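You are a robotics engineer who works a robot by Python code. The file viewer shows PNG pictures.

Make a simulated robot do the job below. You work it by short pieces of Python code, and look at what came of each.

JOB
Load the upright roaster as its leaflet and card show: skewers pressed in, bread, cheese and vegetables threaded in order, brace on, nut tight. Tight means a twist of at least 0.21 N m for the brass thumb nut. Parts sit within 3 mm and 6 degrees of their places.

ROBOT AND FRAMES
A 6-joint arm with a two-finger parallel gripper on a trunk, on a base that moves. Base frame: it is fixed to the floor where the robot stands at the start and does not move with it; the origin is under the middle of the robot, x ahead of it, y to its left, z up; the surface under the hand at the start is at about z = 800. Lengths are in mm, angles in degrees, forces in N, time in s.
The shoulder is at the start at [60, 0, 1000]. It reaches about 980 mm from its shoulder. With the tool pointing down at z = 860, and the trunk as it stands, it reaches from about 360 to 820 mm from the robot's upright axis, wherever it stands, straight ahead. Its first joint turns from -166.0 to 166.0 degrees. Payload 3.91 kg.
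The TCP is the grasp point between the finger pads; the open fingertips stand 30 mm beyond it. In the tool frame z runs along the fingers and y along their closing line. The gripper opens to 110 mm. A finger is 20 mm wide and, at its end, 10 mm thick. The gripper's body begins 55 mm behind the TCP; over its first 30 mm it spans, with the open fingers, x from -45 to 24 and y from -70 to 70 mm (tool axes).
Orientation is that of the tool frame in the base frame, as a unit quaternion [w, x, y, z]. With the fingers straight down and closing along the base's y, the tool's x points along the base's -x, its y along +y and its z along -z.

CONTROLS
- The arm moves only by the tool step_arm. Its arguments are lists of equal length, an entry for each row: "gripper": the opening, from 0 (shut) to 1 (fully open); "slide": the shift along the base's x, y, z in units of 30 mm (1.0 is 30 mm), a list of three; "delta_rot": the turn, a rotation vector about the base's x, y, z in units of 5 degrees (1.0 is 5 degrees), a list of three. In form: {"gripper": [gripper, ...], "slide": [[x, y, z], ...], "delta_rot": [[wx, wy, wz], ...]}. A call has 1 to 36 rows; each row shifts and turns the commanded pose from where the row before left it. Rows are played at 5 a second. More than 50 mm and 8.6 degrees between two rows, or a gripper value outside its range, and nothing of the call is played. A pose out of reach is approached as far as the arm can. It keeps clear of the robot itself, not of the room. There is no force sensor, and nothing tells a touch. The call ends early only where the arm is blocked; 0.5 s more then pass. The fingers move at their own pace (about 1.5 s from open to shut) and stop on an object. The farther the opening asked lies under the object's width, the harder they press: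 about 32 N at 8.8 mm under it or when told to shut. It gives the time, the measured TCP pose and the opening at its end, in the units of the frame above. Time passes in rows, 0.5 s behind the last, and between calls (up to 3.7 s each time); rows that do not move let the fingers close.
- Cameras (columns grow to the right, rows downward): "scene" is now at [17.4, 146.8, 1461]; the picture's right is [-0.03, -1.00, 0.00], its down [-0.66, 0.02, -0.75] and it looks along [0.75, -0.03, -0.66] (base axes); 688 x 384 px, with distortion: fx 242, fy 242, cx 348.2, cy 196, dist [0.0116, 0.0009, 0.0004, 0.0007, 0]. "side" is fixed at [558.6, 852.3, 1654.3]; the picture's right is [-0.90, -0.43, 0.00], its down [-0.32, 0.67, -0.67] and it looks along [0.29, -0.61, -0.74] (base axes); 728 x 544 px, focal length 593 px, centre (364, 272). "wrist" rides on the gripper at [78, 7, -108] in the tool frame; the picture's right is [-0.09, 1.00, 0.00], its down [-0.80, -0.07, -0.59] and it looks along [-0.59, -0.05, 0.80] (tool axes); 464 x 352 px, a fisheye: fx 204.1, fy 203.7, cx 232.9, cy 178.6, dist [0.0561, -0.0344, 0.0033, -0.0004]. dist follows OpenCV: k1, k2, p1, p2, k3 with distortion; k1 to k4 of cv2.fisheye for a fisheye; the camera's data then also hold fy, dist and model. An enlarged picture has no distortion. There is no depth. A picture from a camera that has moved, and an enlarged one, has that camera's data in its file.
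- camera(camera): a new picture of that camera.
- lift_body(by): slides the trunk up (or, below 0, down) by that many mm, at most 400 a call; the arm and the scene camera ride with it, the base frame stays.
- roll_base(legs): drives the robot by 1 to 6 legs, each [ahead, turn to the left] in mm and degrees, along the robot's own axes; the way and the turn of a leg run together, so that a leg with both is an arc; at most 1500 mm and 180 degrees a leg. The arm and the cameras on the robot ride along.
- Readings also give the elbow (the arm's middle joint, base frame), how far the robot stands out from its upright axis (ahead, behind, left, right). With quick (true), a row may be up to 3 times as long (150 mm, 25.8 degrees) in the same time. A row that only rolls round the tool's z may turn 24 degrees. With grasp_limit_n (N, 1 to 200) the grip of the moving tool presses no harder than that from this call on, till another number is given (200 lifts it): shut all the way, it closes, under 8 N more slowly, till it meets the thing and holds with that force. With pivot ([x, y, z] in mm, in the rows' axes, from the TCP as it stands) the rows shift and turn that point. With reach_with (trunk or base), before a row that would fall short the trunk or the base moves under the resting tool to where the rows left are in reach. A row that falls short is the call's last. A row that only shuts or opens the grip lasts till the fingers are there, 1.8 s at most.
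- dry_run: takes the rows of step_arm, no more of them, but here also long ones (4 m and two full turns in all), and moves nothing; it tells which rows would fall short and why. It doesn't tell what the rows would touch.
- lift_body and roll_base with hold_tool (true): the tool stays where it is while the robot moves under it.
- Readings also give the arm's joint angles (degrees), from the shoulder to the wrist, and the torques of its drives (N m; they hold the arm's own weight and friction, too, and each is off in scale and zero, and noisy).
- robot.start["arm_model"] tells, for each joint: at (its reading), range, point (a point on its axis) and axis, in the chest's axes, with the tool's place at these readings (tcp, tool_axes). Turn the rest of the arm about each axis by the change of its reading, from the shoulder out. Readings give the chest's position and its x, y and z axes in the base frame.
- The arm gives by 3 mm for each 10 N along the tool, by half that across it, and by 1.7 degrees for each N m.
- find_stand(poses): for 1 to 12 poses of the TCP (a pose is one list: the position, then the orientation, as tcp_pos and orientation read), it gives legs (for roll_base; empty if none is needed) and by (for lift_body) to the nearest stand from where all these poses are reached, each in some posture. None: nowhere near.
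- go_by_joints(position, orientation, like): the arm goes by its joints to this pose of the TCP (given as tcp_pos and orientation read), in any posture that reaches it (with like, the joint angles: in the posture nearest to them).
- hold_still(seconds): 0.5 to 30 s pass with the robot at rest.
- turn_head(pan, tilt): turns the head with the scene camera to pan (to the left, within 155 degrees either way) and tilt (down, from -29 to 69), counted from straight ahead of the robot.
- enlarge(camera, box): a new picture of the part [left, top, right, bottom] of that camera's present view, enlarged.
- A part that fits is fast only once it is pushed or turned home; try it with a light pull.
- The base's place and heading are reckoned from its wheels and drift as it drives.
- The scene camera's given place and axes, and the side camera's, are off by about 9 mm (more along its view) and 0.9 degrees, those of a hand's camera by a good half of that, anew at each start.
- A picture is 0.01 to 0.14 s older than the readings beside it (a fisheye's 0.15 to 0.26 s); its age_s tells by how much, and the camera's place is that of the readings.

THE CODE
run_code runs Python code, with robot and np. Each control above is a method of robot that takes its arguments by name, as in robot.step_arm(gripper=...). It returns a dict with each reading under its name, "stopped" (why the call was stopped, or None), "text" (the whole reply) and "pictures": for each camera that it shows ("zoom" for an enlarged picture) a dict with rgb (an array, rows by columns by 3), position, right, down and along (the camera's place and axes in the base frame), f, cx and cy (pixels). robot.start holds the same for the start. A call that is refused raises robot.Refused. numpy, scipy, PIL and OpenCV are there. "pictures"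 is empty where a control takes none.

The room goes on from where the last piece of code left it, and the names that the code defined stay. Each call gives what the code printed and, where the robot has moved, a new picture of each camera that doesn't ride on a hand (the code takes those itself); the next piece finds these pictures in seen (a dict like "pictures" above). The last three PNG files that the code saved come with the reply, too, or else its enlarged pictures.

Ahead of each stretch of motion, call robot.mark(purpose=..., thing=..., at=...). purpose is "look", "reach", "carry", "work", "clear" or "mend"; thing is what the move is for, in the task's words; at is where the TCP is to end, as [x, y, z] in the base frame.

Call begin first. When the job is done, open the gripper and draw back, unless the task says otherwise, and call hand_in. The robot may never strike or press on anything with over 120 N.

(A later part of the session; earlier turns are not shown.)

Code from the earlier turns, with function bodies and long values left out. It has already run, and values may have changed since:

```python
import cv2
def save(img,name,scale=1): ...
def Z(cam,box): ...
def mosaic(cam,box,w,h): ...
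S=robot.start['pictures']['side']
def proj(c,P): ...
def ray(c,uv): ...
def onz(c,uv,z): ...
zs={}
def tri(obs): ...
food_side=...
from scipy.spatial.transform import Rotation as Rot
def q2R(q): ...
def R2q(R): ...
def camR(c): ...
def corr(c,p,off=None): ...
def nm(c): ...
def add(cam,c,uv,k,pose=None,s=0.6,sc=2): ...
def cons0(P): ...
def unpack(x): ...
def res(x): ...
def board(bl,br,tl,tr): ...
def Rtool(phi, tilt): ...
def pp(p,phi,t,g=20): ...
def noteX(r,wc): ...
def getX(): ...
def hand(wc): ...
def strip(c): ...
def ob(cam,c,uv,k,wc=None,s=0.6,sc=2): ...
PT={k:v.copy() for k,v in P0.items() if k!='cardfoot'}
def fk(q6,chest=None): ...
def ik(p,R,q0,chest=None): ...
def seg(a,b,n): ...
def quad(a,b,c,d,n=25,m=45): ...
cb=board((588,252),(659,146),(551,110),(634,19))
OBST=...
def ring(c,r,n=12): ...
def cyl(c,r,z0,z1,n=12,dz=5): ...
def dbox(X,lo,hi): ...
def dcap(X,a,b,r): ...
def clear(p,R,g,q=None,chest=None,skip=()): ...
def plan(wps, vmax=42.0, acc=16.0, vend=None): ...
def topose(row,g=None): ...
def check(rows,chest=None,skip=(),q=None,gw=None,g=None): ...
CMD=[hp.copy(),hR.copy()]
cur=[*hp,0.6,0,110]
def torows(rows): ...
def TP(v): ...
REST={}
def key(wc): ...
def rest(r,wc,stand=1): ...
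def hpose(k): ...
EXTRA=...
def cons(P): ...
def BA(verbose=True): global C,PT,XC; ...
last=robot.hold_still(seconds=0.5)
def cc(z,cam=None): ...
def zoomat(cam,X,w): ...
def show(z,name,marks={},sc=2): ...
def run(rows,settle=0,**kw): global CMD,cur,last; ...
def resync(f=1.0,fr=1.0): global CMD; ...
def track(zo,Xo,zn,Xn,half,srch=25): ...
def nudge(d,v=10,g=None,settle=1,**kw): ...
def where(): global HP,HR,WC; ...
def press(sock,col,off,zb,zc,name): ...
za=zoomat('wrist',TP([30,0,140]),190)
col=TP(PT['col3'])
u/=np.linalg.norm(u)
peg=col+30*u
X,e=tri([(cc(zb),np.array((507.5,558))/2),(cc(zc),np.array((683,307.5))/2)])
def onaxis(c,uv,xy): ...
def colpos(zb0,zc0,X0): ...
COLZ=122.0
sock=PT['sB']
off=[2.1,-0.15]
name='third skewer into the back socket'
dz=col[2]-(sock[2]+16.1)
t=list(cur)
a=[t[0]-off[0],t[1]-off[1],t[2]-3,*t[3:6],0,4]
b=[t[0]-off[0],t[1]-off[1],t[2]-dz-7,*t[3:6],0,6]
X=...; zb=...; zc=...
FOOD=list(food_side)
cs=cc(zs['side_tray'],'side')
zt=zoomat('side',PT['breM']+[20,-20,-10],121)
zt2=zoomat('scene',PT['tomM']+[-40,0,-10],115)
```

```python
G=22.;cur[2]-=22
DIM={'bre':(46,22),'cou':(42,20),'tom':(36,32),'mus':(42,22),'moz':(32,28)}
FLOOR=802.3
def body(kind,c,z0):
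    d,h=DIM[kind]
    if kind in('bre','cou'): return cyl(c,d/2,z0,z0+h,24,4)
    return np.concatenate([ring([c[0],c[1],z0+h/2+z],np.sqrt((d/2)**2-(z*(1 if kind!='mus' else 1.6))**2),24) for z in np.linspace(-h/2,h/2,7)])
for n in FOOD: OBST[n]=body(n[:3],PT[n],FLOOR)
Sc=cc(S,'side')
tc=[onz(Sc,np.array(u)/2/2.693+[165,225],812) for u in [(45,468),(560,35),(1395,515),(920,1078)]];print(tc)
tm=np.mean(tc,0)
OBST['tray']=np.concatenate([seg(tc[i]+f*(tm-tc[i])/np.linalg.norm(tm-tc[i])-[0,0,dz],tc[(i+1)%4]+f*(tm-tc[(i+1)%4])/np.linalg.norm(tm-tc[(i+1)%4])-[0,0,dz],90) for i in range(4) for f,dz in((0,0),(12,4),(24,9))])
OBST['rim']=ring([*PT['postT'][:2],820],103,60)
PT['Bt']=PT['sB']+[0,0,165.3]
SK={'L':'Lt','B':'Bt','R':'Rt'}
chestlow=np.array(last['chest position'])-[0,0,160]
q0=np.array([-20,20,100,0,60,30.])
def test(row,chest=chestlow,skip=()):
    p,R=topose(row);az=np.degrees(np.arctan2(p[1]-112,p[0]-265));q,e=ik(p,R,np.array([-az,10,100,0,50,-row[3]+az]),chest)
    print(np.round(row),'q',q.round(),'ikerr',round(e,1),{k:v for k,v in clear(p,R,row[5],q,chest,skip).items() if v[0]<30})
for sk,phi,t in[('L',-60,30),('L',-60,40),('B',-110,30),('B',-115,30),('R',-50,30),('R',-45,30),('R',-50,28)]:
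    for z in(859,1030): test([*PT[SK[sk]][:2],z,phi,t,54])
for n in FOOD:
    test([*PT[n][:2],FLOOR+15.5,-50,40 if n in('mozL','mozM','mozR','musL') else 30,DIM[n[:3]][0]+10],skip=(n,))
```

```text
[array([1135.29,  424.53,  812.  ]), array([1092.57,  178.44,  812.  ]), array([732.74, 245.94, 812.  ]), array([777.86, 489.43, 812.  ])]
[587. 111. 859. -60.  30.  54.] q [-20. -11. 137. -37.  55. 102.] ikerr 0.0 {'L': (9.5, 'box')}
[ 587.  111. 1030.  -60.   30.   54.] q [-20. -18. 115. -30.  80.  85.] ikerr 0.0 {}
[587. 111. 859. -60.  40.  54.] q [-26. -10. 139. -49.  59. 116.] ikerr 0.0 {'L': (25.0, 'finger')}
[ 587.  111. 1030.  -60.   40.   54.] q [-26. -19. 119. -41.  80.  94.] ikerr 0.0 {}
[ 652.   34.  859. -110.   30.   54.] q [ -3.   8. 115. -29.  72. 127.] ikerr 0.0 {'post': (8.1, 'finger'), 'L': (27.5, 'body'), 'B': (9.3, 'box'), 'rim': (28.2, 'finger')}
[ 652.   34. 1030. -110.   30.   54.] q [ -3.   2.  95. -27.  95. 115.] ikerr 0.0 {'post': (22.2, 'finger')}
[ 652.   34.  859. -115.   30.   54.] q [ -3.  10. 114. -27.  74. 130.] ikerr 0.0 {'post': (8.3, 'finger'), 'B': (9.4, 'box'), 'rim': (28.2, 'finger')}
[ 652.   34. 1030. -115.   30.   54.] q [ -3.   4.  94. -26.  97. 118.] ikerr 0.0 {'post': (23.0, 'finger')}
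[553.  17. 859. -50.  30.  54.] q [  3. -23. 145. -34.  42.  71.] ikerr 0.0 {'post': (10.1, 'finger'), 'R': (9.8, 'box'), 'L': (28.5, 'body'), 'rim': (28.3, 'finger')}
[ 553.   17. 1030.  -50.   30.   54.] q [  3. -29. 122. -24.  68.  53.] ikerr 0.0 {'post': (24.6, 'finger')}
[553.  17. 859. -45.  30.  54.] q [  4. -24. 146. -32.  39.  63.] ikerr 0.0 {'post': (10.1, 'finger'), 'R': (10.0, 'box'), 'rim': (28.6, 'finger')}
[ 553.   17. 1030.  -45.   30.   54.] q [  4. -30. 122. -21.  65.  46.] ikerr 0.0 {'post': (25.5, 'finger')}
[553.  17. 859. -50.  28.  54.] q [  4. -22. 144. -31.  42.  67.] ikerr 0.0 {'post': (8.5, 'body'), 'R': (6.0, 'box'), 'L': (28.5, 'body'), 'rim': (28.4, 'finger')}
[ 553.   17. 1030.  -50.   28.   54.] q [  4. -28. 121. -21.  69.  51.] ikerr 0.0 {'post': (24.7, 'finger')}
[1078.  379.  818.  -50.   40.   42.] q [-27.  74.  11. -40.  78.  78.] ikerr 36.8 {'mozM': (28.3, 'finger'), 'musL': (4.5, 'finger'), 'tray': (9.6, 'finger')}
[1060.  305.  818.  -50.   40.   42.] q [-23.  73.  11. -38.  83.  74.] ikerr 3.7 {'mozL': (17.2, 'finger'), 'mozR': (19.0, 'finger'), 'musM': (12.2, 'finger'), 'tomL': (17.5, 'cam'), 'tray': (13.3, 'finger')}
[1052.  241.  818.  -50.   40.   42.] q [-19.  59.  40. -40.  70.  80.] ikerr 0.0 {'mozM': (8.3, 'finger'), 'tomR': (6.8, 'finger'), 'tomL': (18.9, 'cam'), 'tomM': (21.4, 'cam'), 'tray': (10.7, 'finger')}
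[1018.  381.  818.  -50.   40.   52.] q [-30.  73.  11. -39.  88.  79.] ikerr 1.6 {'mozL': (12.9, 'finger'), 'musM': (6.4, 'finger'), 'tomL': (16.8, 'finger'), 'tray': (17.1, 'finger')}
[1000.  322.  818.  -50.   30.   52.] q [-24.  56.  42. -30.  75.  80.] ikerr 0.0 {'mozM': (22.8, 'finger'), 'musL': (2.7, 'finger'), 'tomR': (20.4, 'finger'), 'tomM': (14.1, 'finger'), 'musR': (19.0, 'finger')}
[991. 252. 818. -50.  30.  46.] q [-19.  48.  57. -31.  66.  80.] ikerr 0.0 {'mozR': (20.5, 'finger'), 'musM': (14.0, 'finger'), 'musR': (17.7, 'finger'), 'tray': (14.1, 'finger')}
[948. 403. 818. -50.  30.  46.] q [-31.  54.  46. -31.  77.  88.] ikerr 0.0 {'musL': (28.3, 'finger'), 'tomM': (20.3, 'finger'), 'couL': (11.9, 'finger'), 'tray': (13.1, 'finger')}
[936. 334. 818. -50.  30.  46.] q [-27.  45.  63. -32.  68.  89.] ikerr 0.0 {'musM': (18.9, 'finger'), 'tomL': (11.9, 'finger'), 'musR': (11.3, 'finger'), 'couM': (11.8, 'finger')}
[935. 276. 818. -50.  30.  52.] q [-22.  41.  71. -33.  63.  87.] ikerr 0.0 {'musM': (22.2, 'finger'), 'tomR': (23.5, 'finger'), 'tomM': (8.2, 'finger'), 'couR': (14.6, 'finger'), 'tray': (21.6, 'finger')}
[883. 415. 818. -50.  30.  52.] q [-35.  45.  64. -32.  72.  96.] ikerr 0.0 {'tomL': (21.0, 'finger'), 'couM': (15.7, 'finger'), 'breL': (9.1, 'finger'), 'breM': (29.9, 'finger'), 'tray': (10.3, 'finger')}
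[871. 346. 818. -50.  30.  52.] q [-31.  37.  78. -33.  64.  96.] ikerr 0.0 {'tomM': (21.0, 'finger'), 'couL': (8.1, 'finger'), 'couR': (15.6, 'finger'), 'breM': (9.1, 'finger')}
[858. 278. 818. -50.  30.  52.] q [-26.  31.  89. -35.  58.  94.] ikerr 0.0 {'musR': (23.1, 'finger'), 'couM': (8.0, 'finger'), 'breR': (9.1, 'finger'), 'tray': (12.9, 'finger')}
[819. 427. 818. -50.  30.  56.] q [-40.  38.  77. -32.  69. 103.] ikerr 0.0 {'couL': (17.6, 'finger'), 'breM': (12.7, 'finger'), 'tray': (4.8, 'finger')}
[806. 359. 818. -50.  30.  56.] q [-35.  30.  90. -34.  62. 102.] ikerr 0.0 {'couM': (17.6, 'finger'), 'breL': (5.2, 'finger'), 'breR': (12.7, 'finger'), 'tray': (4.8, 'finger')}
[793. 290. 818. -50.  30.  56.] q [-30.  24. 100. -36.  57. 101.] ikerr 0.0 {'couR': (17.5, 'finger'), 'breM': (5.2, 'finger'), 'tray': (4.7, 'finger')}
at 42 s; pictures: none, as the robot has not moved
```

```python
TILT=33
chestlow=np.array(last['chest position'])-[0,0,175]
for sk,phi in[('L',-70),('B',-108),('R',-52)]:
    for z in(859,1030): test([*PT[SK[sk]][:2],z,phi,TILT,54])
SEQ=[('breR','L'),('breM','B'),('couR','R'),('mozR','L'),('tomM','B'),('tomR','R'),('couM','L'),('couL','B'),('breL','R'),('tomL','L'),('musR','B'),('mozM','R'),('musM','L'),('mozL','B'),('musL','R')]
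gone=[]
for n,sk in SEQ:
    gone.append(n);out=[]
    for phi in range(-110,31,10):
        row=[*PT[n][:2],FLOOR+15.5,phi,TILT,DIM[n[:3]][0]+8];p,R=topose(row);az=np.degrees(np.arctan2(p[1]-112,p[0]-265))
        q,e=ik(p,R,np.array([-az,40,70,0,70,-phi+az]),chestlow)
        if e>0.1 or q[2]<28: continue
        c=clear(p,R,row[5],q,chestlow,gone);arm=min([v[0] for k,v in c.items() if k in('L','B','R','post','leaflet')])
        out.append(f"{phi}:{min(v[0] for v in c.values()):.0f}/{min(arm,99):.0f}/{q[2]:.0f}")
    print(n,sk,' '.join(out))
```

```text
[587. 111. 859. -70.  33.  54.] q [-22.  -8. 135. -38.  61. 114.] ikerr 0.0 {'L': (15.0, 'box')}
[ 587.  111. 1030.  -70.   33.   54.] q [-22. -15. 113. -33.  85.  96.] ikerr 0.0 {}
[ 652.   34.  859. -108.   33.   54.] q [ -5.   9. 116. -32.  73. 128.] ikerr 0.0 {'post': (7.9, 'finger'), 'L': (25.7, 'body'), 'B': (15.0, 'box'), 'rim': (28.1, 'finger')}
[ 652.   34. 1030. -108.   33.   54.] q [ -5.   2.  96. -30.  95. 114.] ikerr 0.0 {'post': (22.0, 'finger')}
[553.  17. 859. -52.  33.  54.] q [ -0. -23. 146. -40.  42.  80.] ikerr 0.0 {'post': (10.0, 'finger'), 'R': (15.5, 'box'), 'L': (26.6, 'body'), 'rim': (28.1, 'finger')}
[ 553.   17. 1030.  -52.   33.   54.] q [ -0. -29. 123. -28.  67.  59.] ikerr 0.0 {'post': (24.0, 'finger')}
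breR L -110:1/98/72 -100:3/99/76 -90:3/99/81 -80:3/99/86 -70:3/99/90 -60:3/99/95 -50:4/99/99 -40:1/99/104 -30:-0/99/107 -20:2/99/111 -10:5/99/113 0:5/99/115 10:5/98/116 20:7/84/116 30:5/73/116
breM B -110:1/99/58 -100:3/99/63 -90:3/99/68 -80:3/99/74 -70:3/99/79 -60:3/99/84 -50:4/99/89 -40:1/99/94 -30:-0/99/98 -20:2/99/102 -10:5/99/105 0:9/99/107 10:8/99/109 20:10/99/110 30:5/99/110
couR R -110:13/64/55 -100:15/75/61 -90:19/86/67 -80:20/97/73 -70:18/99/78 -60:13/99/84 -50:8/99/89 -40:4/99/93 -30:4/99/97 -20:6/99/100 -10:7/99/103 0:6/99/105 10:7/99/106 20:9/90/106 30:12/83/105
mozR L -50:10/26/29 -40:9/22/42 -30:8/20/50 -20:10/22/56 -10:11/23/59 0:11/22/62 10:12/18/62 20:11/11/61 30:-0/-0/59
tomM B -80:3/80/35 -70:4/82/47 -60:6/85/56 -50:11/90/63 -40:8/96/70 -30:5/99/75 -20:4/99/79 -10:5/99/83 0:5/99/85 10:2/97/87 20:2/90/87 30:1/83/86
tomR R -70:7/42/38 -60:12/43/49 -50:14/49/58 -40:10/56/64 -30:9/63/70 -20:10/68/74 -10:9/68/77 0:8/65/79 10:9/61/79 20:9/52/79 30:4/42/77
couM L -110:27/82/34 -100:30/88/43 -90:27/93/51 -80:23/99/59 -70:19/99/66 -60:13/99/72 -50:8/99/78 -40:4/99/83 -30:4/99/88 -20:6/99/92 -10:9/99/95 0:13/99/97 10:12/99/99 20:13/99/99 30:16/99/99
couL B -80:-1/99/36 -70:-0/99/47 -60:3/99/56 -50:8/99/64 -40:9/99/70 -30:7/99/76 -20:6/99/81 -10:6/99/85 0:7/99/88 10:9/99/90 20:12/99/91 30:7/99/91
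breL R -110:3/99/34 -100:3/99/43 -90:3/99/50 -80:3/99/57 -70:3/99/64 -60:3/99/70 -50:6/99/76 -40:7/99/82 -30:5/99/87 -20:4/99/91 -10:4/99/95 0:5/99/98 10:7/99/100 20:9/99/101 30:5/99/102
tomL L -60:17/99/33 -50:14/99/46 -40:12/99/55 -30:10/99/62 -20:9/99/68 -10:10/99/72 0:11/99/75 10:12/99/77 20:14/98/78 30:16/92/78
musR B -90:18/56/39 -80:16/60/49 -70:16/67/58 -60:20/76/65 -50:23/85/71 -40:21/93/77 -30:20/98/82 -20:19/97/85 -10:18/94/88 0:18/89/90 10:19/83/91 20:20/77/91 30:21/71/90
mozM R -30:18/41/36 -20:21/34/45 -10:25/30/50 0:21/26/54 10:18/20/55 20:12/12/55 30:2/2/53
musM L -50:3/64/42 -40:1/64/52 -30:2/65/59 -20:5/67/64 -10:5/68/68 0:5/68/71 10:5/65/72 20:8/60/72 30:12/52/71
mozL B 0:13/45/32 10:14/37/36 20:13/28/37 30:10/19/35
musL R -30:16/76/41 -20:15/71/49 -10:15/68/55 0:16/64/59 10:18/60/61 20:19/53/62 30:20/45/61
at 42 s; pictures: none, as the robot has not moved
```

```python
OBST['table']=quad([480,100,801],[570,590,801],[700,60,801],[790,550,801],15,30)
GZ=FLOOR+15.5
o=list(cur[:5])+[22];b=PT['breR']
wp=[o,[o[0],o[1],1015,-20,0,24,0],[o[0],o[1],1052,-20,0,26,30],[b[0],b[1],GZ+45+185,-52,TILT,54]]
rows=plan(wp);check(rows)
robot.mark(purpose='clear',thing='third skewer',at=[650,34,1040])
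run([o])
robot.mark(purpose='reach',thing='bread for the left skewer',at=[float(x) for x in topose([b[0],b[1],GZ,-52,TILT])[0]])
run(rows)
ch0=np.array(last['chest position'])
last=robot.lift_body(by=-185);print(last['text'])
CMD=[CMD[0]-[0,0,185],CMD[1]];cur[2]-=185
where();print(HP-CMD[0],np.array(last['tcp_pos'])-CMD[0],np.array(last['chest position'])-ch0)
```

```text
16 rows; joints [-31.  -0.  94. -36.  50.   9.] [ 12.  21. 124.  -0.  66.  99.] maxstep [ 5.  4.  4.  5.  6. 11.] {'post': (38.7, 'body', 0), 'B': (8.6, 'finger', 0)}
t 42.9 hand [649.3   34.08 967.2 ] err [-0.43 -0.08  0.09] rot [ 0.    0.   -0.02] grip 21.7 q [11.8, 7.8, 0.0, 124.1, 0.0, 48.1, 8.7] tq [-1.78, -14.55, 0.31, -9.62, 0.15, 0.09, 0.09]
t 46.8 hand [ 785.48  299.72 1066.03] err [-0.25  0.42 -0.23] rot [ 0.15 -0.05  0.07] grip 53.7 q [-30.9, 20.9, 0.0, 94.1, -36.4, 65.5, 99.1] tq [-1.46, -22.52, 0.4, -10.58, -0.58, -0.02, 0.02]
time_s: 49.6
tcp_pos: [786.5, 299.1, 882.5]
orientation: [0.255, 0.42, 0.862, -0.122]
grip_width: 53.7
joint angles: [-30.8, 20.9, 0.0, 94.1, -36.3, 65.6, 99.0]
joint torques: [-1.71, -21.72, 0.45, -10.58, -0.74, -0.01, 0.08]
elbow: [417.6, 205.1, 1174.9]
trunk travel left (down, up): [-240.0, 370.0]
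robot x, y, heading: [205.6, 109.9, 0.6]
stands out: [627.0, 260.0, 337.0, 263.0]
chest position: [206.0, 112.3, 815.3]
chest axes: [[1.0, 0.0084, -0.0002], [-0.0084, 1.0, -0.0001], [0.0002, 0.0001, 1.0]]
head pan, tilt: [-2.0, 41.2]
[ 0.23 -0.06  0.37] [ 0.77 -0.2   1.25] [   1.2    1.  -184.5]
at 50 s; pictures: scene, side
```

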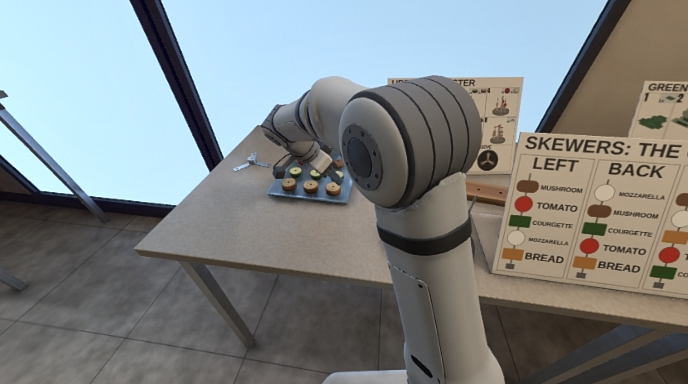

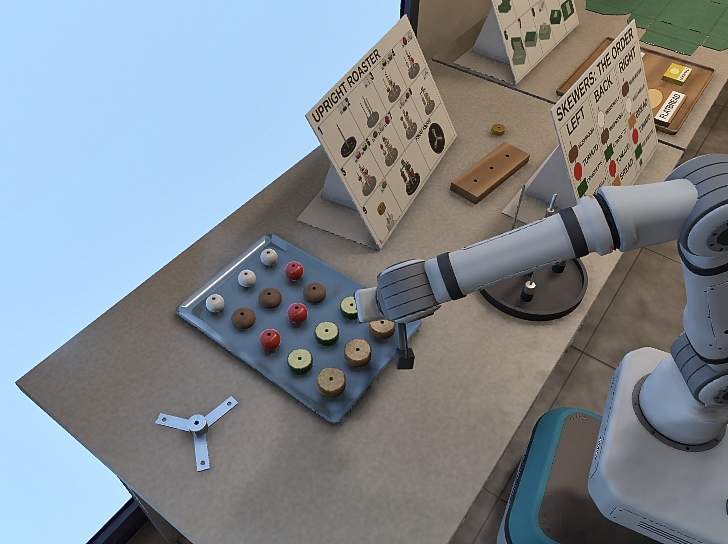

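```python
def findhole(z,X,rad=3.4,srch=6.):
    c=cc(z);u=proj(c,X);H,W_=z['rgb'].shape[:2]
    ell=proj(c,ring(X,rad,24))-u;r=np.abs(ell).max();s=int(r*(1+srch/rad))+2
    if not(r*1.5<u[0]<W_-r*1.5 and r*1.5<u[1]<H-r*1.5): return None
    g=cv2.cvtColor(z['rgb'],cv2.COLOR_RGB2GRAY).astype(np.float32)*0.5+z['rgb'][...,0].astype(np.float32)*0.5
    up=4;n=int(r*1.5)+2
    def mask(e):
        m=np.zeros(((2*n+1)*up,)*2,np.uint8);cv2.fillPoly(m,[np.round(((e+n+.5)*up-.5)*16).astype(np.int32)],255,shift=4);return cv2.resize(m,(2*n+1,)*2,interpolation=cv2.INTER_AREA)/255.
    a=mask(ell);b=mask(ell*1.45)-a;K=(b/b.sum()-a/a.sum()).astype(np.float32)
    L=np.log(g+8);M=cv2.filter2D(L,-1,K,borderType=cv2.BORDER_REPLICATE)
    x0,y0=int(u[0]),int(u[1]);s=int(r*srch/rad)+1;ys=slice(max(1,y0-s),min(H-1,y0+s+1));xs=slice(max(1,x0-s),min(W_-1,x0+s+1))
    j,i=np.unravel_index(M[ys,xs].argmax(),M[ys,xs].shape);y=ys.start+j;x=xs.start+i
    f=lambda a,b,c:float(np.clip(0.5*(a-c)/(a-2*b+c-1e-9),-1,1))
    return np.array([x+.5+f(*M[y,x-1:x+2]),y+.5+f(*M[y-1:y+2,x])]),float(M[y,x])
za=zoomat('wrist',PT['breR']+[20,20,0],230);show(za,'a.png',{n:PT[n] for n in FOOD},3)
for n in FOOD:
    h=findhole(za,PT[n])
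    if h: print(n,h[0]*3,round(h[1],2),h[0]-proj(cc(za),PT[n]))
zc=zoomat('scene',HP+[-20,30,40],115);show(zc,'b.png',{**{n:PT[n] for n in FOOD},'box':TP([-45,0,-78]),**{n:TP(PT[n]) for n in['sc1+','sc2+','sc2-','sc1-']}})
zb=zoomat('side',HP+[-20,30,40],140);show(zb,'c.png',{'box+':TP([-45,22,-78]),'box-':TP([-45,-22,-78])},1)
```

```text
a.png mozL (1288.2,1068.9); mozM (1001.8,1136.7); mozR (830.4,1182.0); musL (1248.8,997.9); musM (983.4,1069.8); tomR (777.4,1160.5); tomL (1342.8,894.4); tomM (946.9,1029.7); musR (742.3,1081.8); couL (1359.9,631.9); couM (858.9,877.7); couR (583.8,1012.5); breM (730.4,686.3); breR (415.4,913.8)
mozL [1288.54 1069.26] 0.48 [0.13 0.11]
mozM [1004.68 1136.33] 0.34 [ 0.96 -0.13]
mozR [ 829.94 1182.83] 0.33 [-0.17  0.26]
musL [1251.72  997.49] 0.66 [ 0.98 -0.12]
musM [ 985.76 1069.7 ] 0.68 [ 0.78 -0.03]
tomR [ 778.96 1160.15] 0.42 [ 0.51 -0.11]
tomL [1347.93  892.48] 0.74 [ 1.72 -0.63]
tomM [ 951.1  1027.91] 0.66 [ 1.4  -0.59]
musR [ 743.75 1082.31] 0.8 [0.47 0.16]
couM [859.86 877.09] 0.91 [ 0.3 -0.2]
couR [ 572.09 1003.84] 0.55 [-3.91 -2.9 ]
breM [730.98 684.78] 1.07 [ 0.2  -0.52]
breR [416.19 913.04] 1.13 [ 0.25 -0.25]
b.png mozL (629.4,90.3); mozM (856.1,114.4); mozR (1055.7,123.7); musL (606.3,201.0); musM (795.1,228.0); tomR (1024.0,212.2); tomL (504.9,293.3); tomM (739.9,313.8); musR (945.1,343.5); couL (436.7,457.3); couM (684.1,480.8); couR (936.4,504.9); breL (352.7,596.2); breM (616.2,623.0); breR (885.7,650.5); box (797.6,147.5); sc1+ (511.1,331.7); sc2+ (559.7,370.7); sc2- (686.0,472.3); sc1- (741.1,516.8)
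c.png box+ (283.5,97.3); box- (430.8,74.7)
at 50 s; pictures: a.png, b.png, c.png
```

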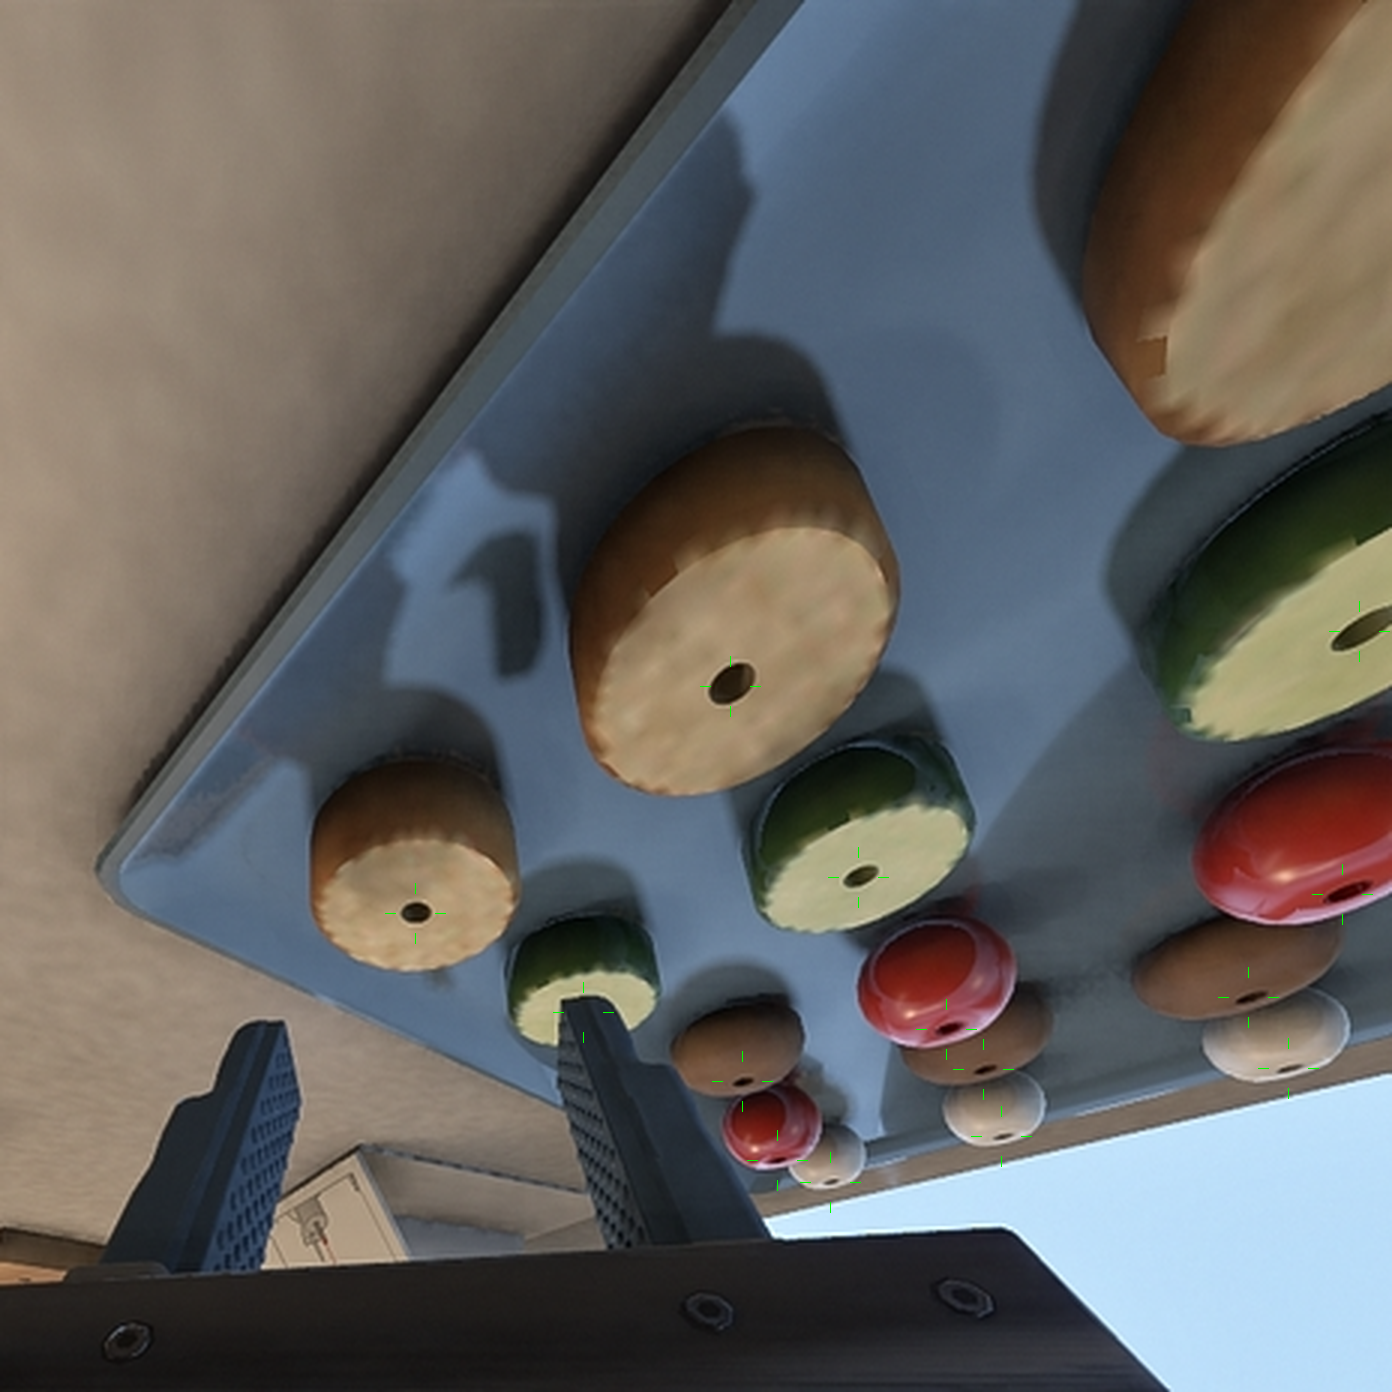

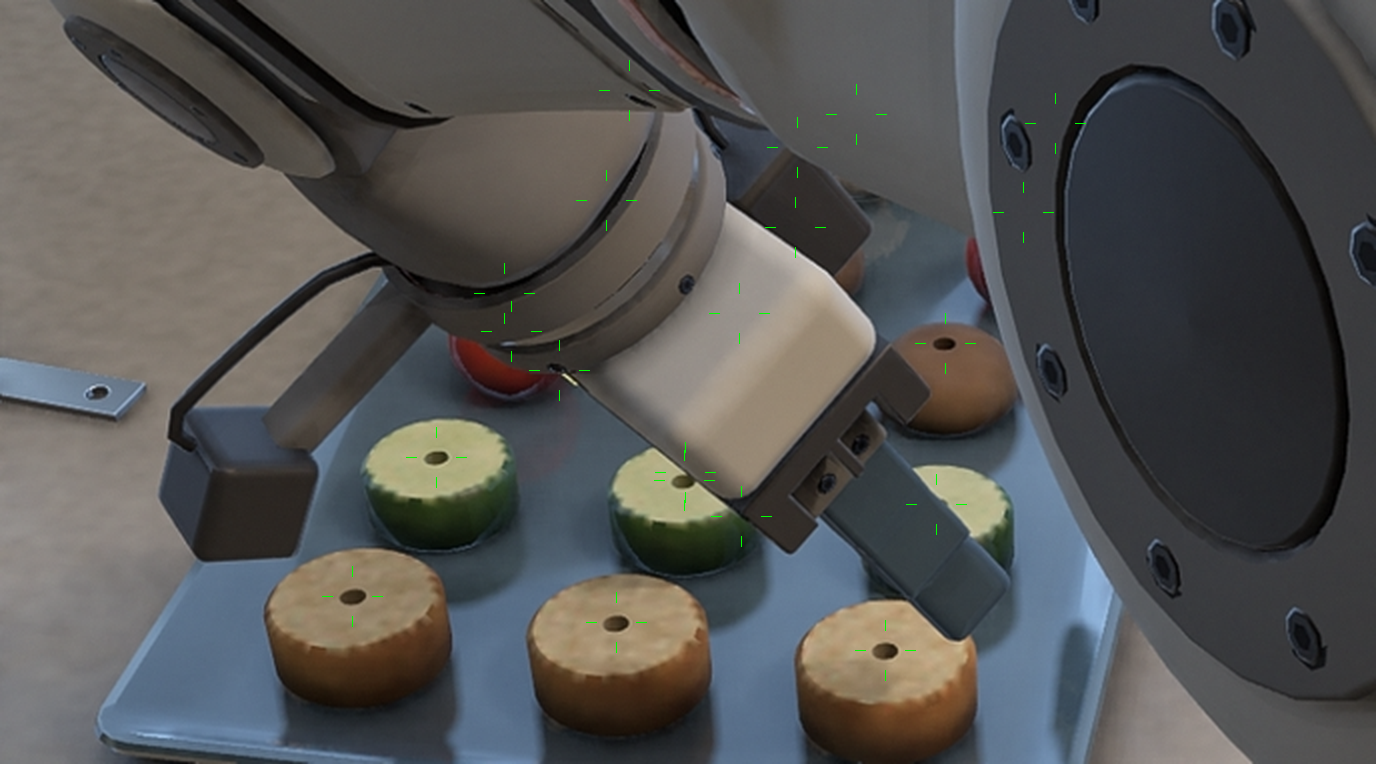

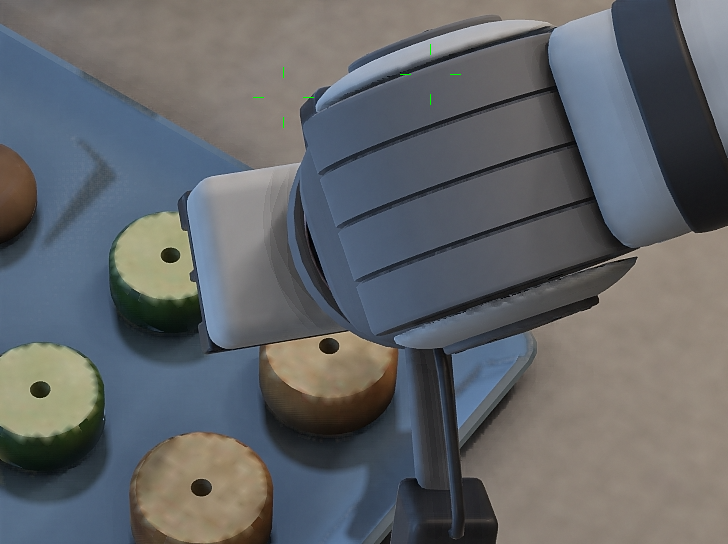

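```python
c=cc(zc)
for uv in[(870,228),(836,274),(793,150),(835,181)]:
    o_=HR.T@(c['position']-HP);d=HR.T@ray(c,np.array(uv)/2)
    print(uv,[(o_+d*(y-o_[1])/d[1]).round(1) for y in(-15,-20,-25)])
for n in FOOD:
    h=findhole(za,PT[n])
    if h and n!='couR': ob('wrist',za,h[0],n,sc=1,s=0.6 if n[:3] in('bre','cou') else 0.9)
for n in['breL','breM','breR','couL','musR']:
    h=findhole(zc,PT[n]);ob('scene',zc,h[0],n,sc=1,s=0.6)
BA();where();print(HP-CMD[0],np.degrees(Rot.from_matrix(HR@CMD[1].T).as_rotvec()))
for n in FOOD+['hub','Lt','Rt','postT']: print(n,PT[n])
```

```text
(870, 228) [array([-42.7, -15. , -60.7]), array([-41.7, -20. , -65.7]), array([-40.7, -25. , -70.6])]
(836, 274) [array([-30.4, -15. , -59.4]), array([-29.5, -20. , -64.3]), array([-28.7, -25. , -69.3])]
(793, 150) [array([-40.9, -15. , -92.3]), array([-40. , -20. , -96.9]), array([ -39. ,  -25. , -101.5])]
(835, 181) [array([-43.5, -15. , -77.6]), array([-42.5, -20. , -82.3]), array([-41.5, -25. , -87.1])]
cost 43.743039828466934 n 219 {'side': array([-0.95,  9.37,  8.02, -0.63, -0.23, -0.92]), 'scene': array([-0.63, -4.91, -0.58,  0.18, -0.05, -0.1 ]), 'wrist': array([-2.01,  2.76,  3.08, -0.05, -0.27, -0.36])} [ 3.5  -0.77  0.2 ]
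  pose [ 772.3 -140.5 1029.9] [ 0.21 -0.05 -0.21  0.02 -0.01 -0.01]
  pose [ 773.5 -143.8  959.4] [ 0.13 -0.11 -0.43  0.04 -0.05 -0.01]
  pose [554.3  16.9 995.2] [-0.58  0.18 -0.53  0.04 -0.09  0.05]
  pose [587.3  111.55 983.88] [-0.09  0.51 -0.16 -0.1  -0.03 -0.03]
  pose [651.67  34.31 984.94] [ 0.86  0.14  1.14 -0.01  0.13 -0.01]
  pose [785.96 299.24 881.63] [ 0.04 -0.06 -0.1   0.    0.02 -0.03]
   152 side nut 1 [1.98 0.35]
[ 0.27 -0.12  0.28] [ 0.16 -0.03  0.03]
mozL [1077.99  379.2   830.05]
mozM [1060.18  305.42  830.05]
mozR [1052.62  241.57  830.04]
musL [1018.14  381.71  823.96]
musM [1000.58  322.48  823.96]
tomR [990.64 252.55 834.26]
tomL [948.27 403.3  834.26]
tomM [935.72 334.74 834.25]
musR [934.8  276.2  823.96]
couL [883.5  415.55 822.15]
couM [870.8  346.69 822.14]
couR [858.04 277.98 822.16]
breL [818.65 427.72 824.22]
breM [805.9  358.87 824.22]
breR [793.12 290.09 824.22]
hub [966.31 582.56 819.39]
Lt [587.22 110.91 993.  ]
Rt [552.74  16.98 993.14]
postT [ 597.11   54.14 1004.91]
at 50 s; pictures: none, as the robot has not moved
```

```python
def clear(p,R,g,q=None,chest=None,skip=()):
    out={}
    if q is not None: _,_,J=fk(q,chest)
    for k,X in OBST.items():
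        if k in skip: continue
        L=(X-p)@R;A=L.copy();A[:,1]=abs(A[:,1]);h=g/2
        d={'finger':np.minimum(dbox(A,[-10,h,8],[10,h+10.5,30]),dbox(A,[-11,h,-55],[12,h+16.5,8])),'body':dbox(L,[-24,-56,-105],[24,56,-55]),'box':dbox(L,[-45,-17,-130],[-24,17,-57]),
           'wrist':dcap(L,[0,0,-150],[0,0,-205],48),'cam':dcap(L,[88,7,-122],[88,7,-122],27)}
        if q is not None:
            d['fore']=dcap(X,J[4],J[5],45);d['upper']=dcap(X,J[1],J[3],65);d['elbow']=dcap(X,J[3],J[4],72)
        n=min(d,key=lambda a:d[a].min());out[k]=(round(float(d[n].min()),1),n)
    return out
TILT=36;GOFF=15.8;GZ=FLOOR+GOFF
chestlow=np.array(last['chest position'])
for sk,phi in[('L',-52),('B',-106),('R',-52),('R',-55)]:
    test([*PT[SK[sk]][:2],859,phi,TILT,54])
b=PT['breR']
rows=plan([cur,[b[0],b[1],GZ+20,-52,TILT,54,0,24],[b[0],b[1],GZ,-52,TILT,54,0,16]]);check(rows)
a,_=torows(plan([cur,[553,17,1040,-52,TILT,54],[553,17,859,-52,TILT,54]]));print(robot.dry_run(**a)['text'])
```

```text
[587. 111. 859. -52.  36.  54.] q [-23. -13. 141. -46.  53. 104.] ikerr 0.0 {'L': (8.7, 'box')}
[ -60279. -114695.     859.    -106.      36.      54.] q [ 118.   85.   11.    6. -366.  -12.] ikerr 128801.6 {}
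[553.  17. 859. -52.  36.  54.] q [ -2. -23. 148. -45.  42.  86.] ikerr 0.0 {'post': (10.6, 'finger'), 'R': (8.7, 'box'), 'L': (27.7, 'body'), 'rim': (27.8, 'finger')}
[553.  17. 859. -55.  36.  54.] q [ -4. -22. 147. -46.  45.  90.] ikerr 0.0 {'post': (10.4, 'finger'), 'R': (8.6, 'box'), 'L': (24.8, 'body'), 'rim': (27.8, 'finger')}
5 rows; joints [-32.  21.  95. -42.  61. 100.] [-31.  23.  99. -37.  65. 106.] maxstep [1. 1. 2. 2. 1. 3.] {'couM': (33.4, 'finger', 4), 'couR': (16.5, 'finger', 3), 'breM': (4.6, 'finger', 4), 'breR': (4.0, 'finger', 3), 'tray': (4.9, 'finger', 4), 'table': (22.3, 'finger', 4)}
would fall short: row 10, 11, 12 (row 10: the arm would meet the robot's body; short by 18.0 mm and 0.0 degrees; no clear posture reaches the last pose from here; it does with the base -100.0 mm ahead and 0.0 to the left; it does with the tool turned by [-7.0, 10.0, -9.0] degrees about the base axes; with reach_with the robot looks for a place from which the rows are in reach)
at 50 s; pictures: scene, side
```

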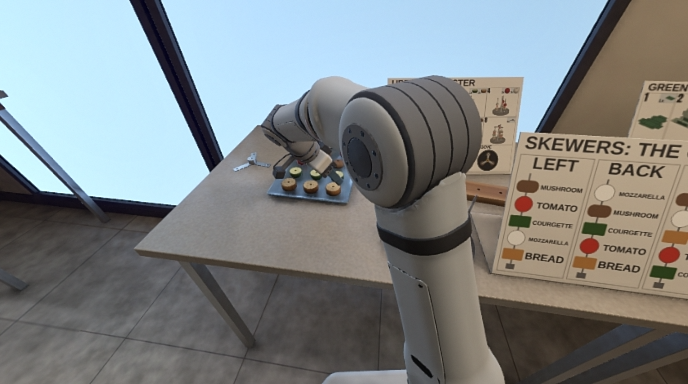

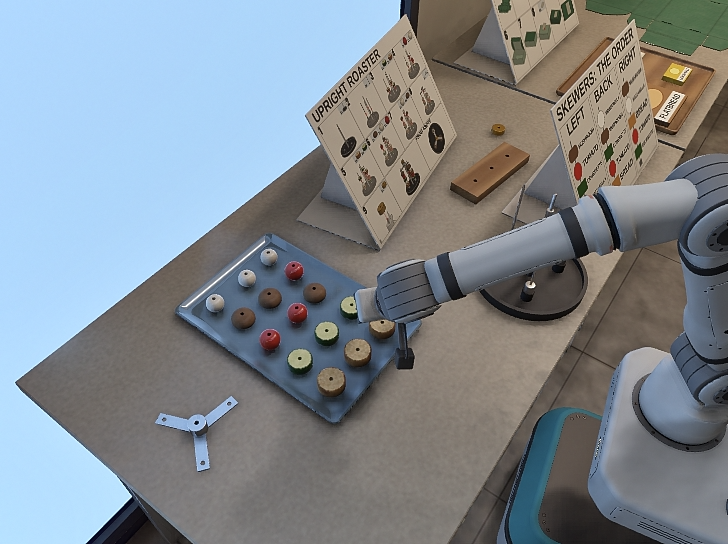

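```python
del PT['Bt'];TIP={'L':PT['Lt'].copy(),'R':PT['Rt'].copy(),'B':PT['sB']+[0,0,165.3]}
def dry(wps):
    rows=[w[:6] for w in wps];a,_=torows(rows);t=robot.dry_run(**a)['text'];return t
for t in(33,36):
  for phi in(-52,-57,-62):
    out=[]
    for z in(1035,1015,990,950,900,880,859):
        row=[552.8,17,z,phi,t,54];s=dry([[620,120,1030,phi,t,54],row]);p,R=topose(row);q,e=ik(p,R,np.array([0,-20,130,-40,60,70.]),chestlow)
        out.append(f"{z}:{'ok' if 'every row' in s else 'NO'}({q[0]:.0f},{q[1]:.1f},{q[2]:.1f})")
    print(t,phi,' '.join(out),{k:v for k,v in clear(p,R,52).items() if v[0]<25})
```

```text
33 -52 1035:NO(0,-28.7,118.2) 1015:NO(0,-29.0,121.5) 990:NO(0,-29.1,125.4) 950:NO(0,-28.7,131.3) 900:NO(0,-27.0,138.2) 880:NO(0,-25.9,140.8) 859:NO(0,-24.5,143.4) {'post': (11.6, 'finger'), 'R': (3.9, 'box')}
33 -57 1035:NO(-2,-27.4,117.4) 1015:NO(-2,-27.6,120.7) 990:NO(-2,-27.7,124.6) 950:NO(-2,-27.2,130.5) 900:NO(-2,-25.5,137.3) 880:NO(-2,-24.4,139.8) 859:ok(-2,-22.9,142.4) {'post': (8.0, 'body'), 'R': (3.8, 'box'), 'L': (22.6, 'body')}
33 -62 1035:NO(-3,-26.0,116.6) 1015:NO(-3,-26.2,119.8) 990:NO(-3,-26.2,123.7) 950:NO(-3,-25.7,129.5) 900:NO(-3,-23.9,136.3) 880:ok(-3,-22.8,138.8) 859:ok(-3,-21.3,141.3) {'post': (2.7, 'body'), 'R': (3.7, 'box'), 'L': (17.0, 'body')}
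36 -52 1035:NO(-2,-29.7,119.8) 1015:NO(-2,-29.9,123.0) 990:NO(-2,-30.0,126.9) 950:NO(-2,-29.5,132.8) 900:NO(-2,-27.7,139.7) 880:NO(-2,-26.5,142.3) 859:NO(-2,-25.0,144.8) {'post': (11.6, 'finger'), 'R': (8.7, 'box')}
36 -57 1035:NO(-4,-28.2,119.0) 1015:NO(-4,-28.4,122.2) 990:NO(-4,-28.4,126.0) 950:NO(-4,-27.8,131.9) 900:NO(-4,-26.0,138.7) 880:NO(-4,-24.8,141.2) 859:ok(-4,-23.3,143.8) {'post': (11.2, 'finger'), 'R': (8.6, 'box'), 'L': (22.6, 'body')}
36 -62 1035:NO(-5,-26.6,118.0) 1015:NO(-5,-26.8,121.2) 990:NO(-5,-26.8,125.0) 950:NO(-5,-26.1,130.9) 900:NO(-5,-24.2,137.6) 880:ok(-5,-23.0,140.1) 859:ok(-5,-21.4,142.6) {'post': (6.8, 'body'), 'R': (8.5, 'box'), 'L': (17.0, 'body')}
at 50 s; pictures: scene, side
```

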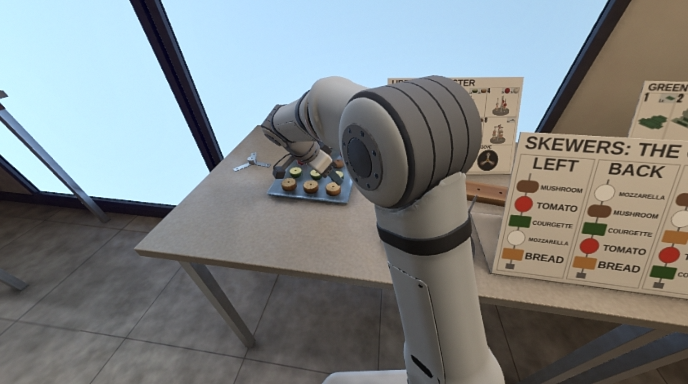

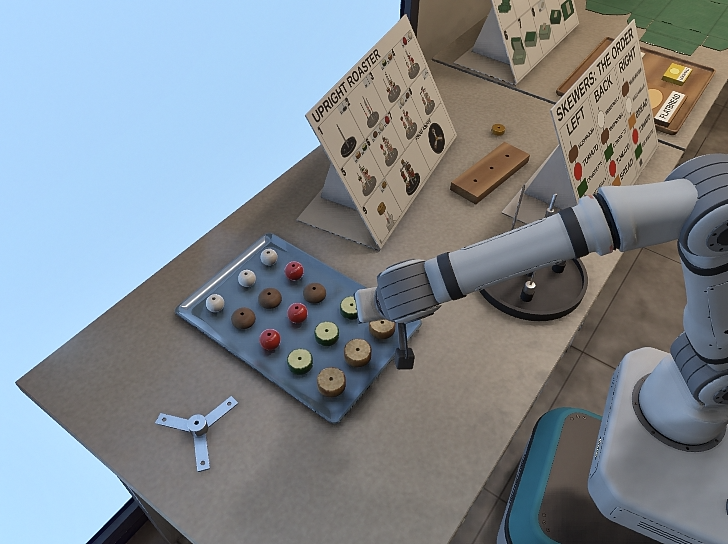

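```python
for sk,phi in(('R',35),('R',40),('R',45),('L',-52),('L',-62),('B',-104),('B',-108)):
    out=[];best={}
    for z in(1045,1015,990,950,900,880,857):
        row=[*TIP[sk][:2],z,phi,36,54];s=dry([[680,120,1040,phi,36,54],row]);p,R=topose(row);q,e=ik(p,R,np.array([0,-10,130,0.6*phi,60,-phi*1.2]),chestlow)
        out.append(f"{z}:{'ok' if 'every row' in s else 'NO'}({q[0]:.0f},{q[1]:.0f},{q[2]:.0f},{q[3]:.0f},{q[4]:.0f},{q[5]:.0f})")
        for k_,v in clear(p,R,54,q,chestlow).items():
            if v[0]<30 and v[0]<best.get(k_,(99,))[0]: best[k_]=v
    print(sk,phi,' '.join(out),best)
zc=zoomat('scene',cb[0]*.5+cb[2]*.5,260);show(zc,'a.png',{'bl':cb[0],'tl':cb[2]},1)
print(board((588,252),(659,146),(551,110),(634,19)))
```

```text
R 35 1045:ok(45,-23,114,36,83,-82) 1015:ok(45,-23,119,36,79,-85) 990:ok(45,-23,123,37,76,-87) 950:ok(45,-23,129,38,71,-91) 900:ok(45,-21,135,40,64,-97) 880:ok(45,-19,138,41,61,-99) 857:ok(45,-18,140,43,58,-103) {'R': (8.8, 'box'), 'card': (26.5, 'finger')}
R 40 1045:ok(45,-22,113,36,85,-87) 1015:ok(45,-22,118,36,82,-89) 990:ok(45,-22,122,37,79,-92) 950:ok(45,-21,127,38,73,-96) 900:ok(45,-19,134,40,67,-101) 880:ok(45,-17,136,41,64,-104) 857:ok(45,-16,139,42,61,-107) {'R': (8.9, 'box'), 'card': (23.0, 'body')}
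R 45 1045:ok(45,-20,112,36,88,-91) 1015:ok(45,-20,117,36,84,-94) 990:ok(45,-20,120,37,81,-96) 950:ok(45,-19,126,37,76,-100) 900:ok(45,-17,132,39,69,-105) 880:ok(45,-16,135,40,67,-108) 857:ok(45,-14,137,41,63,-111) {'R': (9.0, 'box'), 'card': (17.6, 'body')}
L -52 1045:ok(-23,-21,113,-35,80,79) 1015:ok(-23,-22,118,-36,76,82) 990:ok(-23,-21,122,-36,73,84) 950:ok(-23,-21,127,-38,68,88) 900:ok(-23,-18,134,-40,61,94) 880:ok(-23,-17,136,-42,59,97) 857:ok(-23,-15,139,-44,56,100) {'L': (8.6, 'box')}
L -62 1045:ok(-24,-18,111,-36,86,88) 1015:ok(-24,-18,115,-36,82,91) 990:ok(-24,-18,119,-37,79,93) 950:ok(-24,-17,125,-38,74,97) 900:ok(-24,-15,131,-40,67,103) 880:ok(-24,-14,133,-41,64,106) 857:ok(-24,-12,136,-42,61,109) {'L': (8.4, 'box')}
B -104 1045:ok(-6,2,92,-34,99,109) 1015:ok(-6,2,97,-33,95,112) 990:ok(-6,2,100,-33,92,114) 950:ok(-6,3,105,-33,87,117) 900:ok(-6,5,111,-34,81,122) 880:ok(-6,6,113,-34,78,123) 857:ok(-6,7,115,-35,75,125) {'post': (7.8, 'finger'), 'B': (8.1, 'box'), 'L': (22.7, 'body'), 'rim': (26.2, 'finger')}
B -108 1045:ok(-6,3,91,-33,101,112) 1015:ok(-6,3,95,-33,97,115) 990:ok(-6,3,99,-32,94,117) 950:ok(-6,4,104,-32,89,120) 900:ok(-6,6,110,-33,83,124) 880:ok(-6,7,112,-33,80,126) 857:ok(-6,8,114,-33,77,128) {'post': (8.4, 'finger'), 'B': (8.2, 'box'), 'L': (26.7, 'body'), 'rim': (25.8, 'finger')}
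a.png bl (314.0,363.9)
(array([510.45, -58.66, 803.  ]), array([ 434.31, -478.86,  803.  ]), array([ 655.04,  -84.86, 1065.29]), array([ 583.58, -505.91, 1062.35]))
at 50 s; pictures: scene, side, a.png
```

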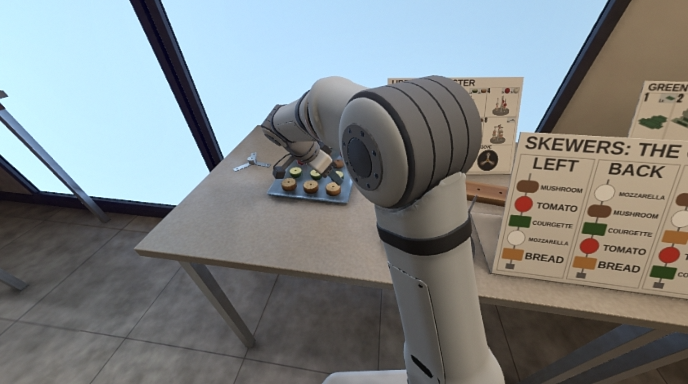

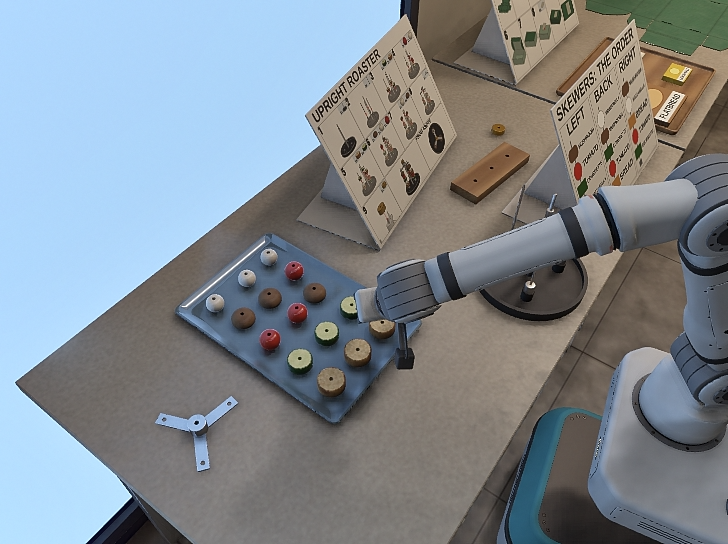

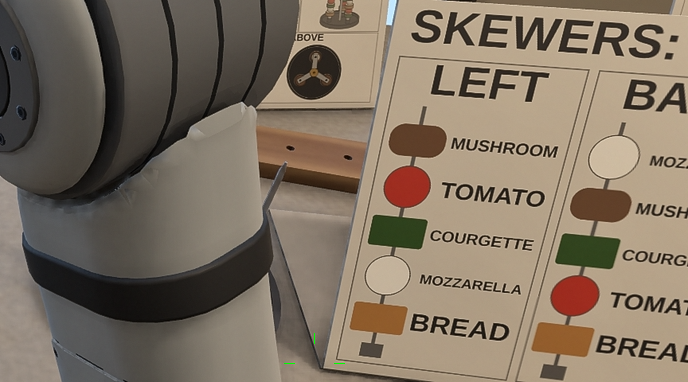

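```python
b=PT['breR']
rows=plan([cur,[b[0],b[1],GZ+20,-52,TILT,54,0,24],[b[0],b[1],GZ,-52,TILT,54,0,16]])
run(list(rows)+[rows[-1],list(rows[-1][:5])+[0]],grasp_limit_n=6)
za=zoomat('wrist',PT['breR'],130);show(za,'a.png',{'h':PT['breR']},2);print(findhole(za,PT['breR']),proj(cc(za),PT['breR']))
zc=zoomat('scene',PT['breR'],115);show(zc,'b.png',{'h':PT['breR']},1)
```

```text
t 52.2 hand [785.35 300.29 835.48] err [ 0.19  0.01 -0.42] rot [ 0.08  0.09 -0.01] grip 46.9 q [-31.8, 23.7, 0.0, 98.5, -41.5, 61.3, 106.1] tq [-1.8, -22.65, 0.3, -10.03, -0.67, 0.09, 0.11]
a.png h (466.7,483.7)
(array([233.87, 244.13]), 1.1880749464035034) [233.33 241.86]
b.png h (347.6,194.3)
at 52 s; pictures: scene, side, a.png, b.png
```

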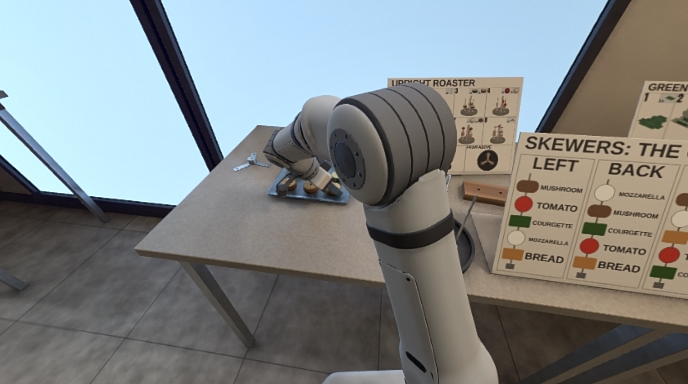

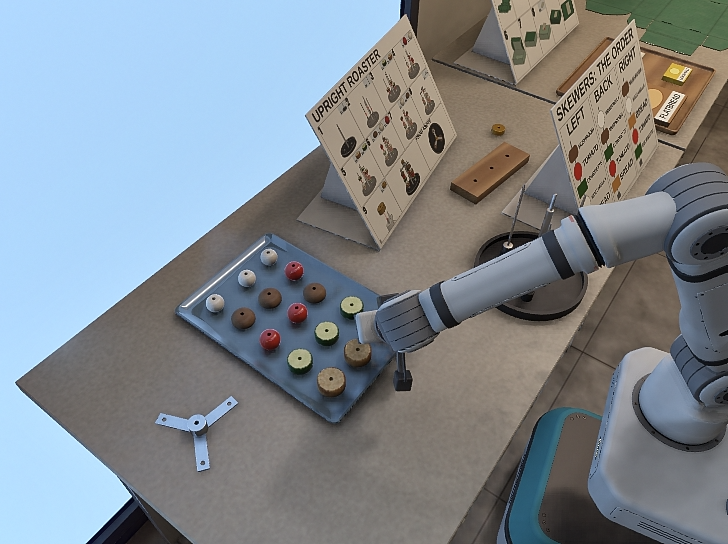

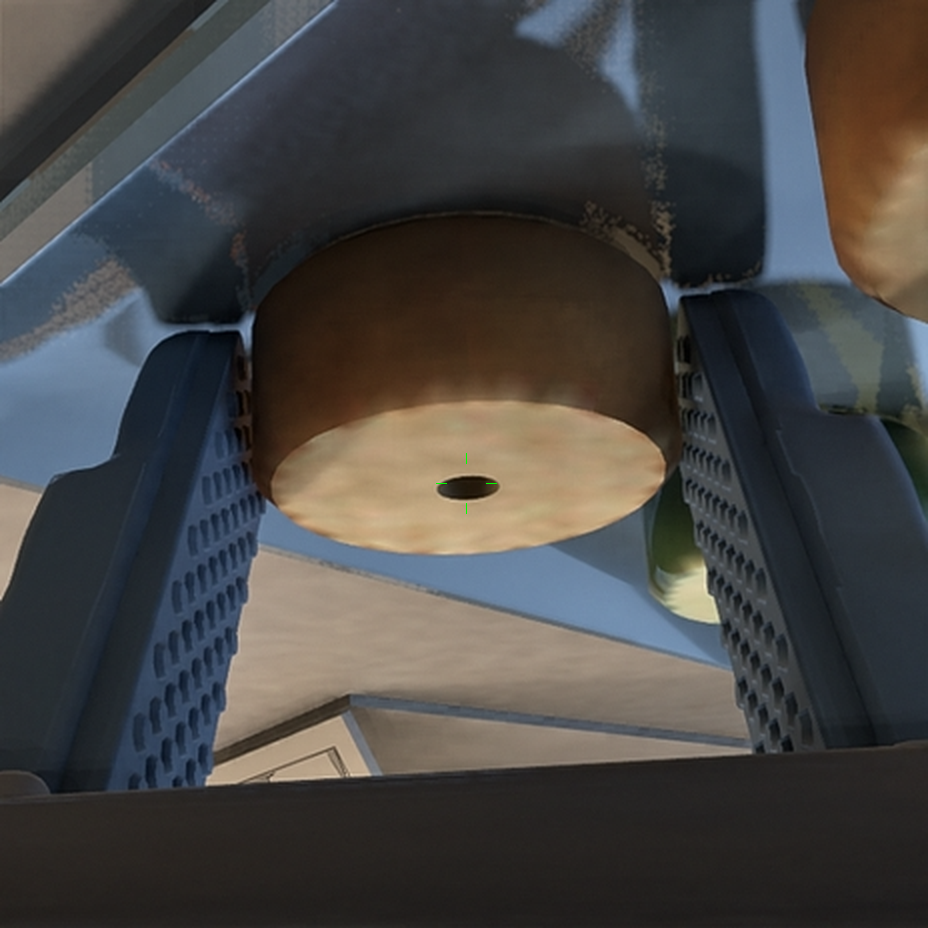

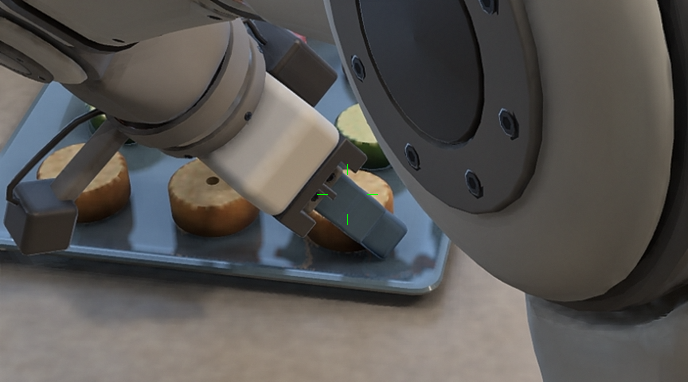

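```python
last=robot.hold_still(seconds=0.5);print(last['grip_width']);where()
za=zoomat('wrist',PT['breR'],130);print(findhole(za,PT['breR']),proj(cc(za),PT['breR']));show(za,'a.png',{},1)
```

```text
46.9
(array([233.9 , 244.12]), 1.1780779361724854) [233.33 241.86]
a.png
at 53 s; pictures: scene, side, a.png
```

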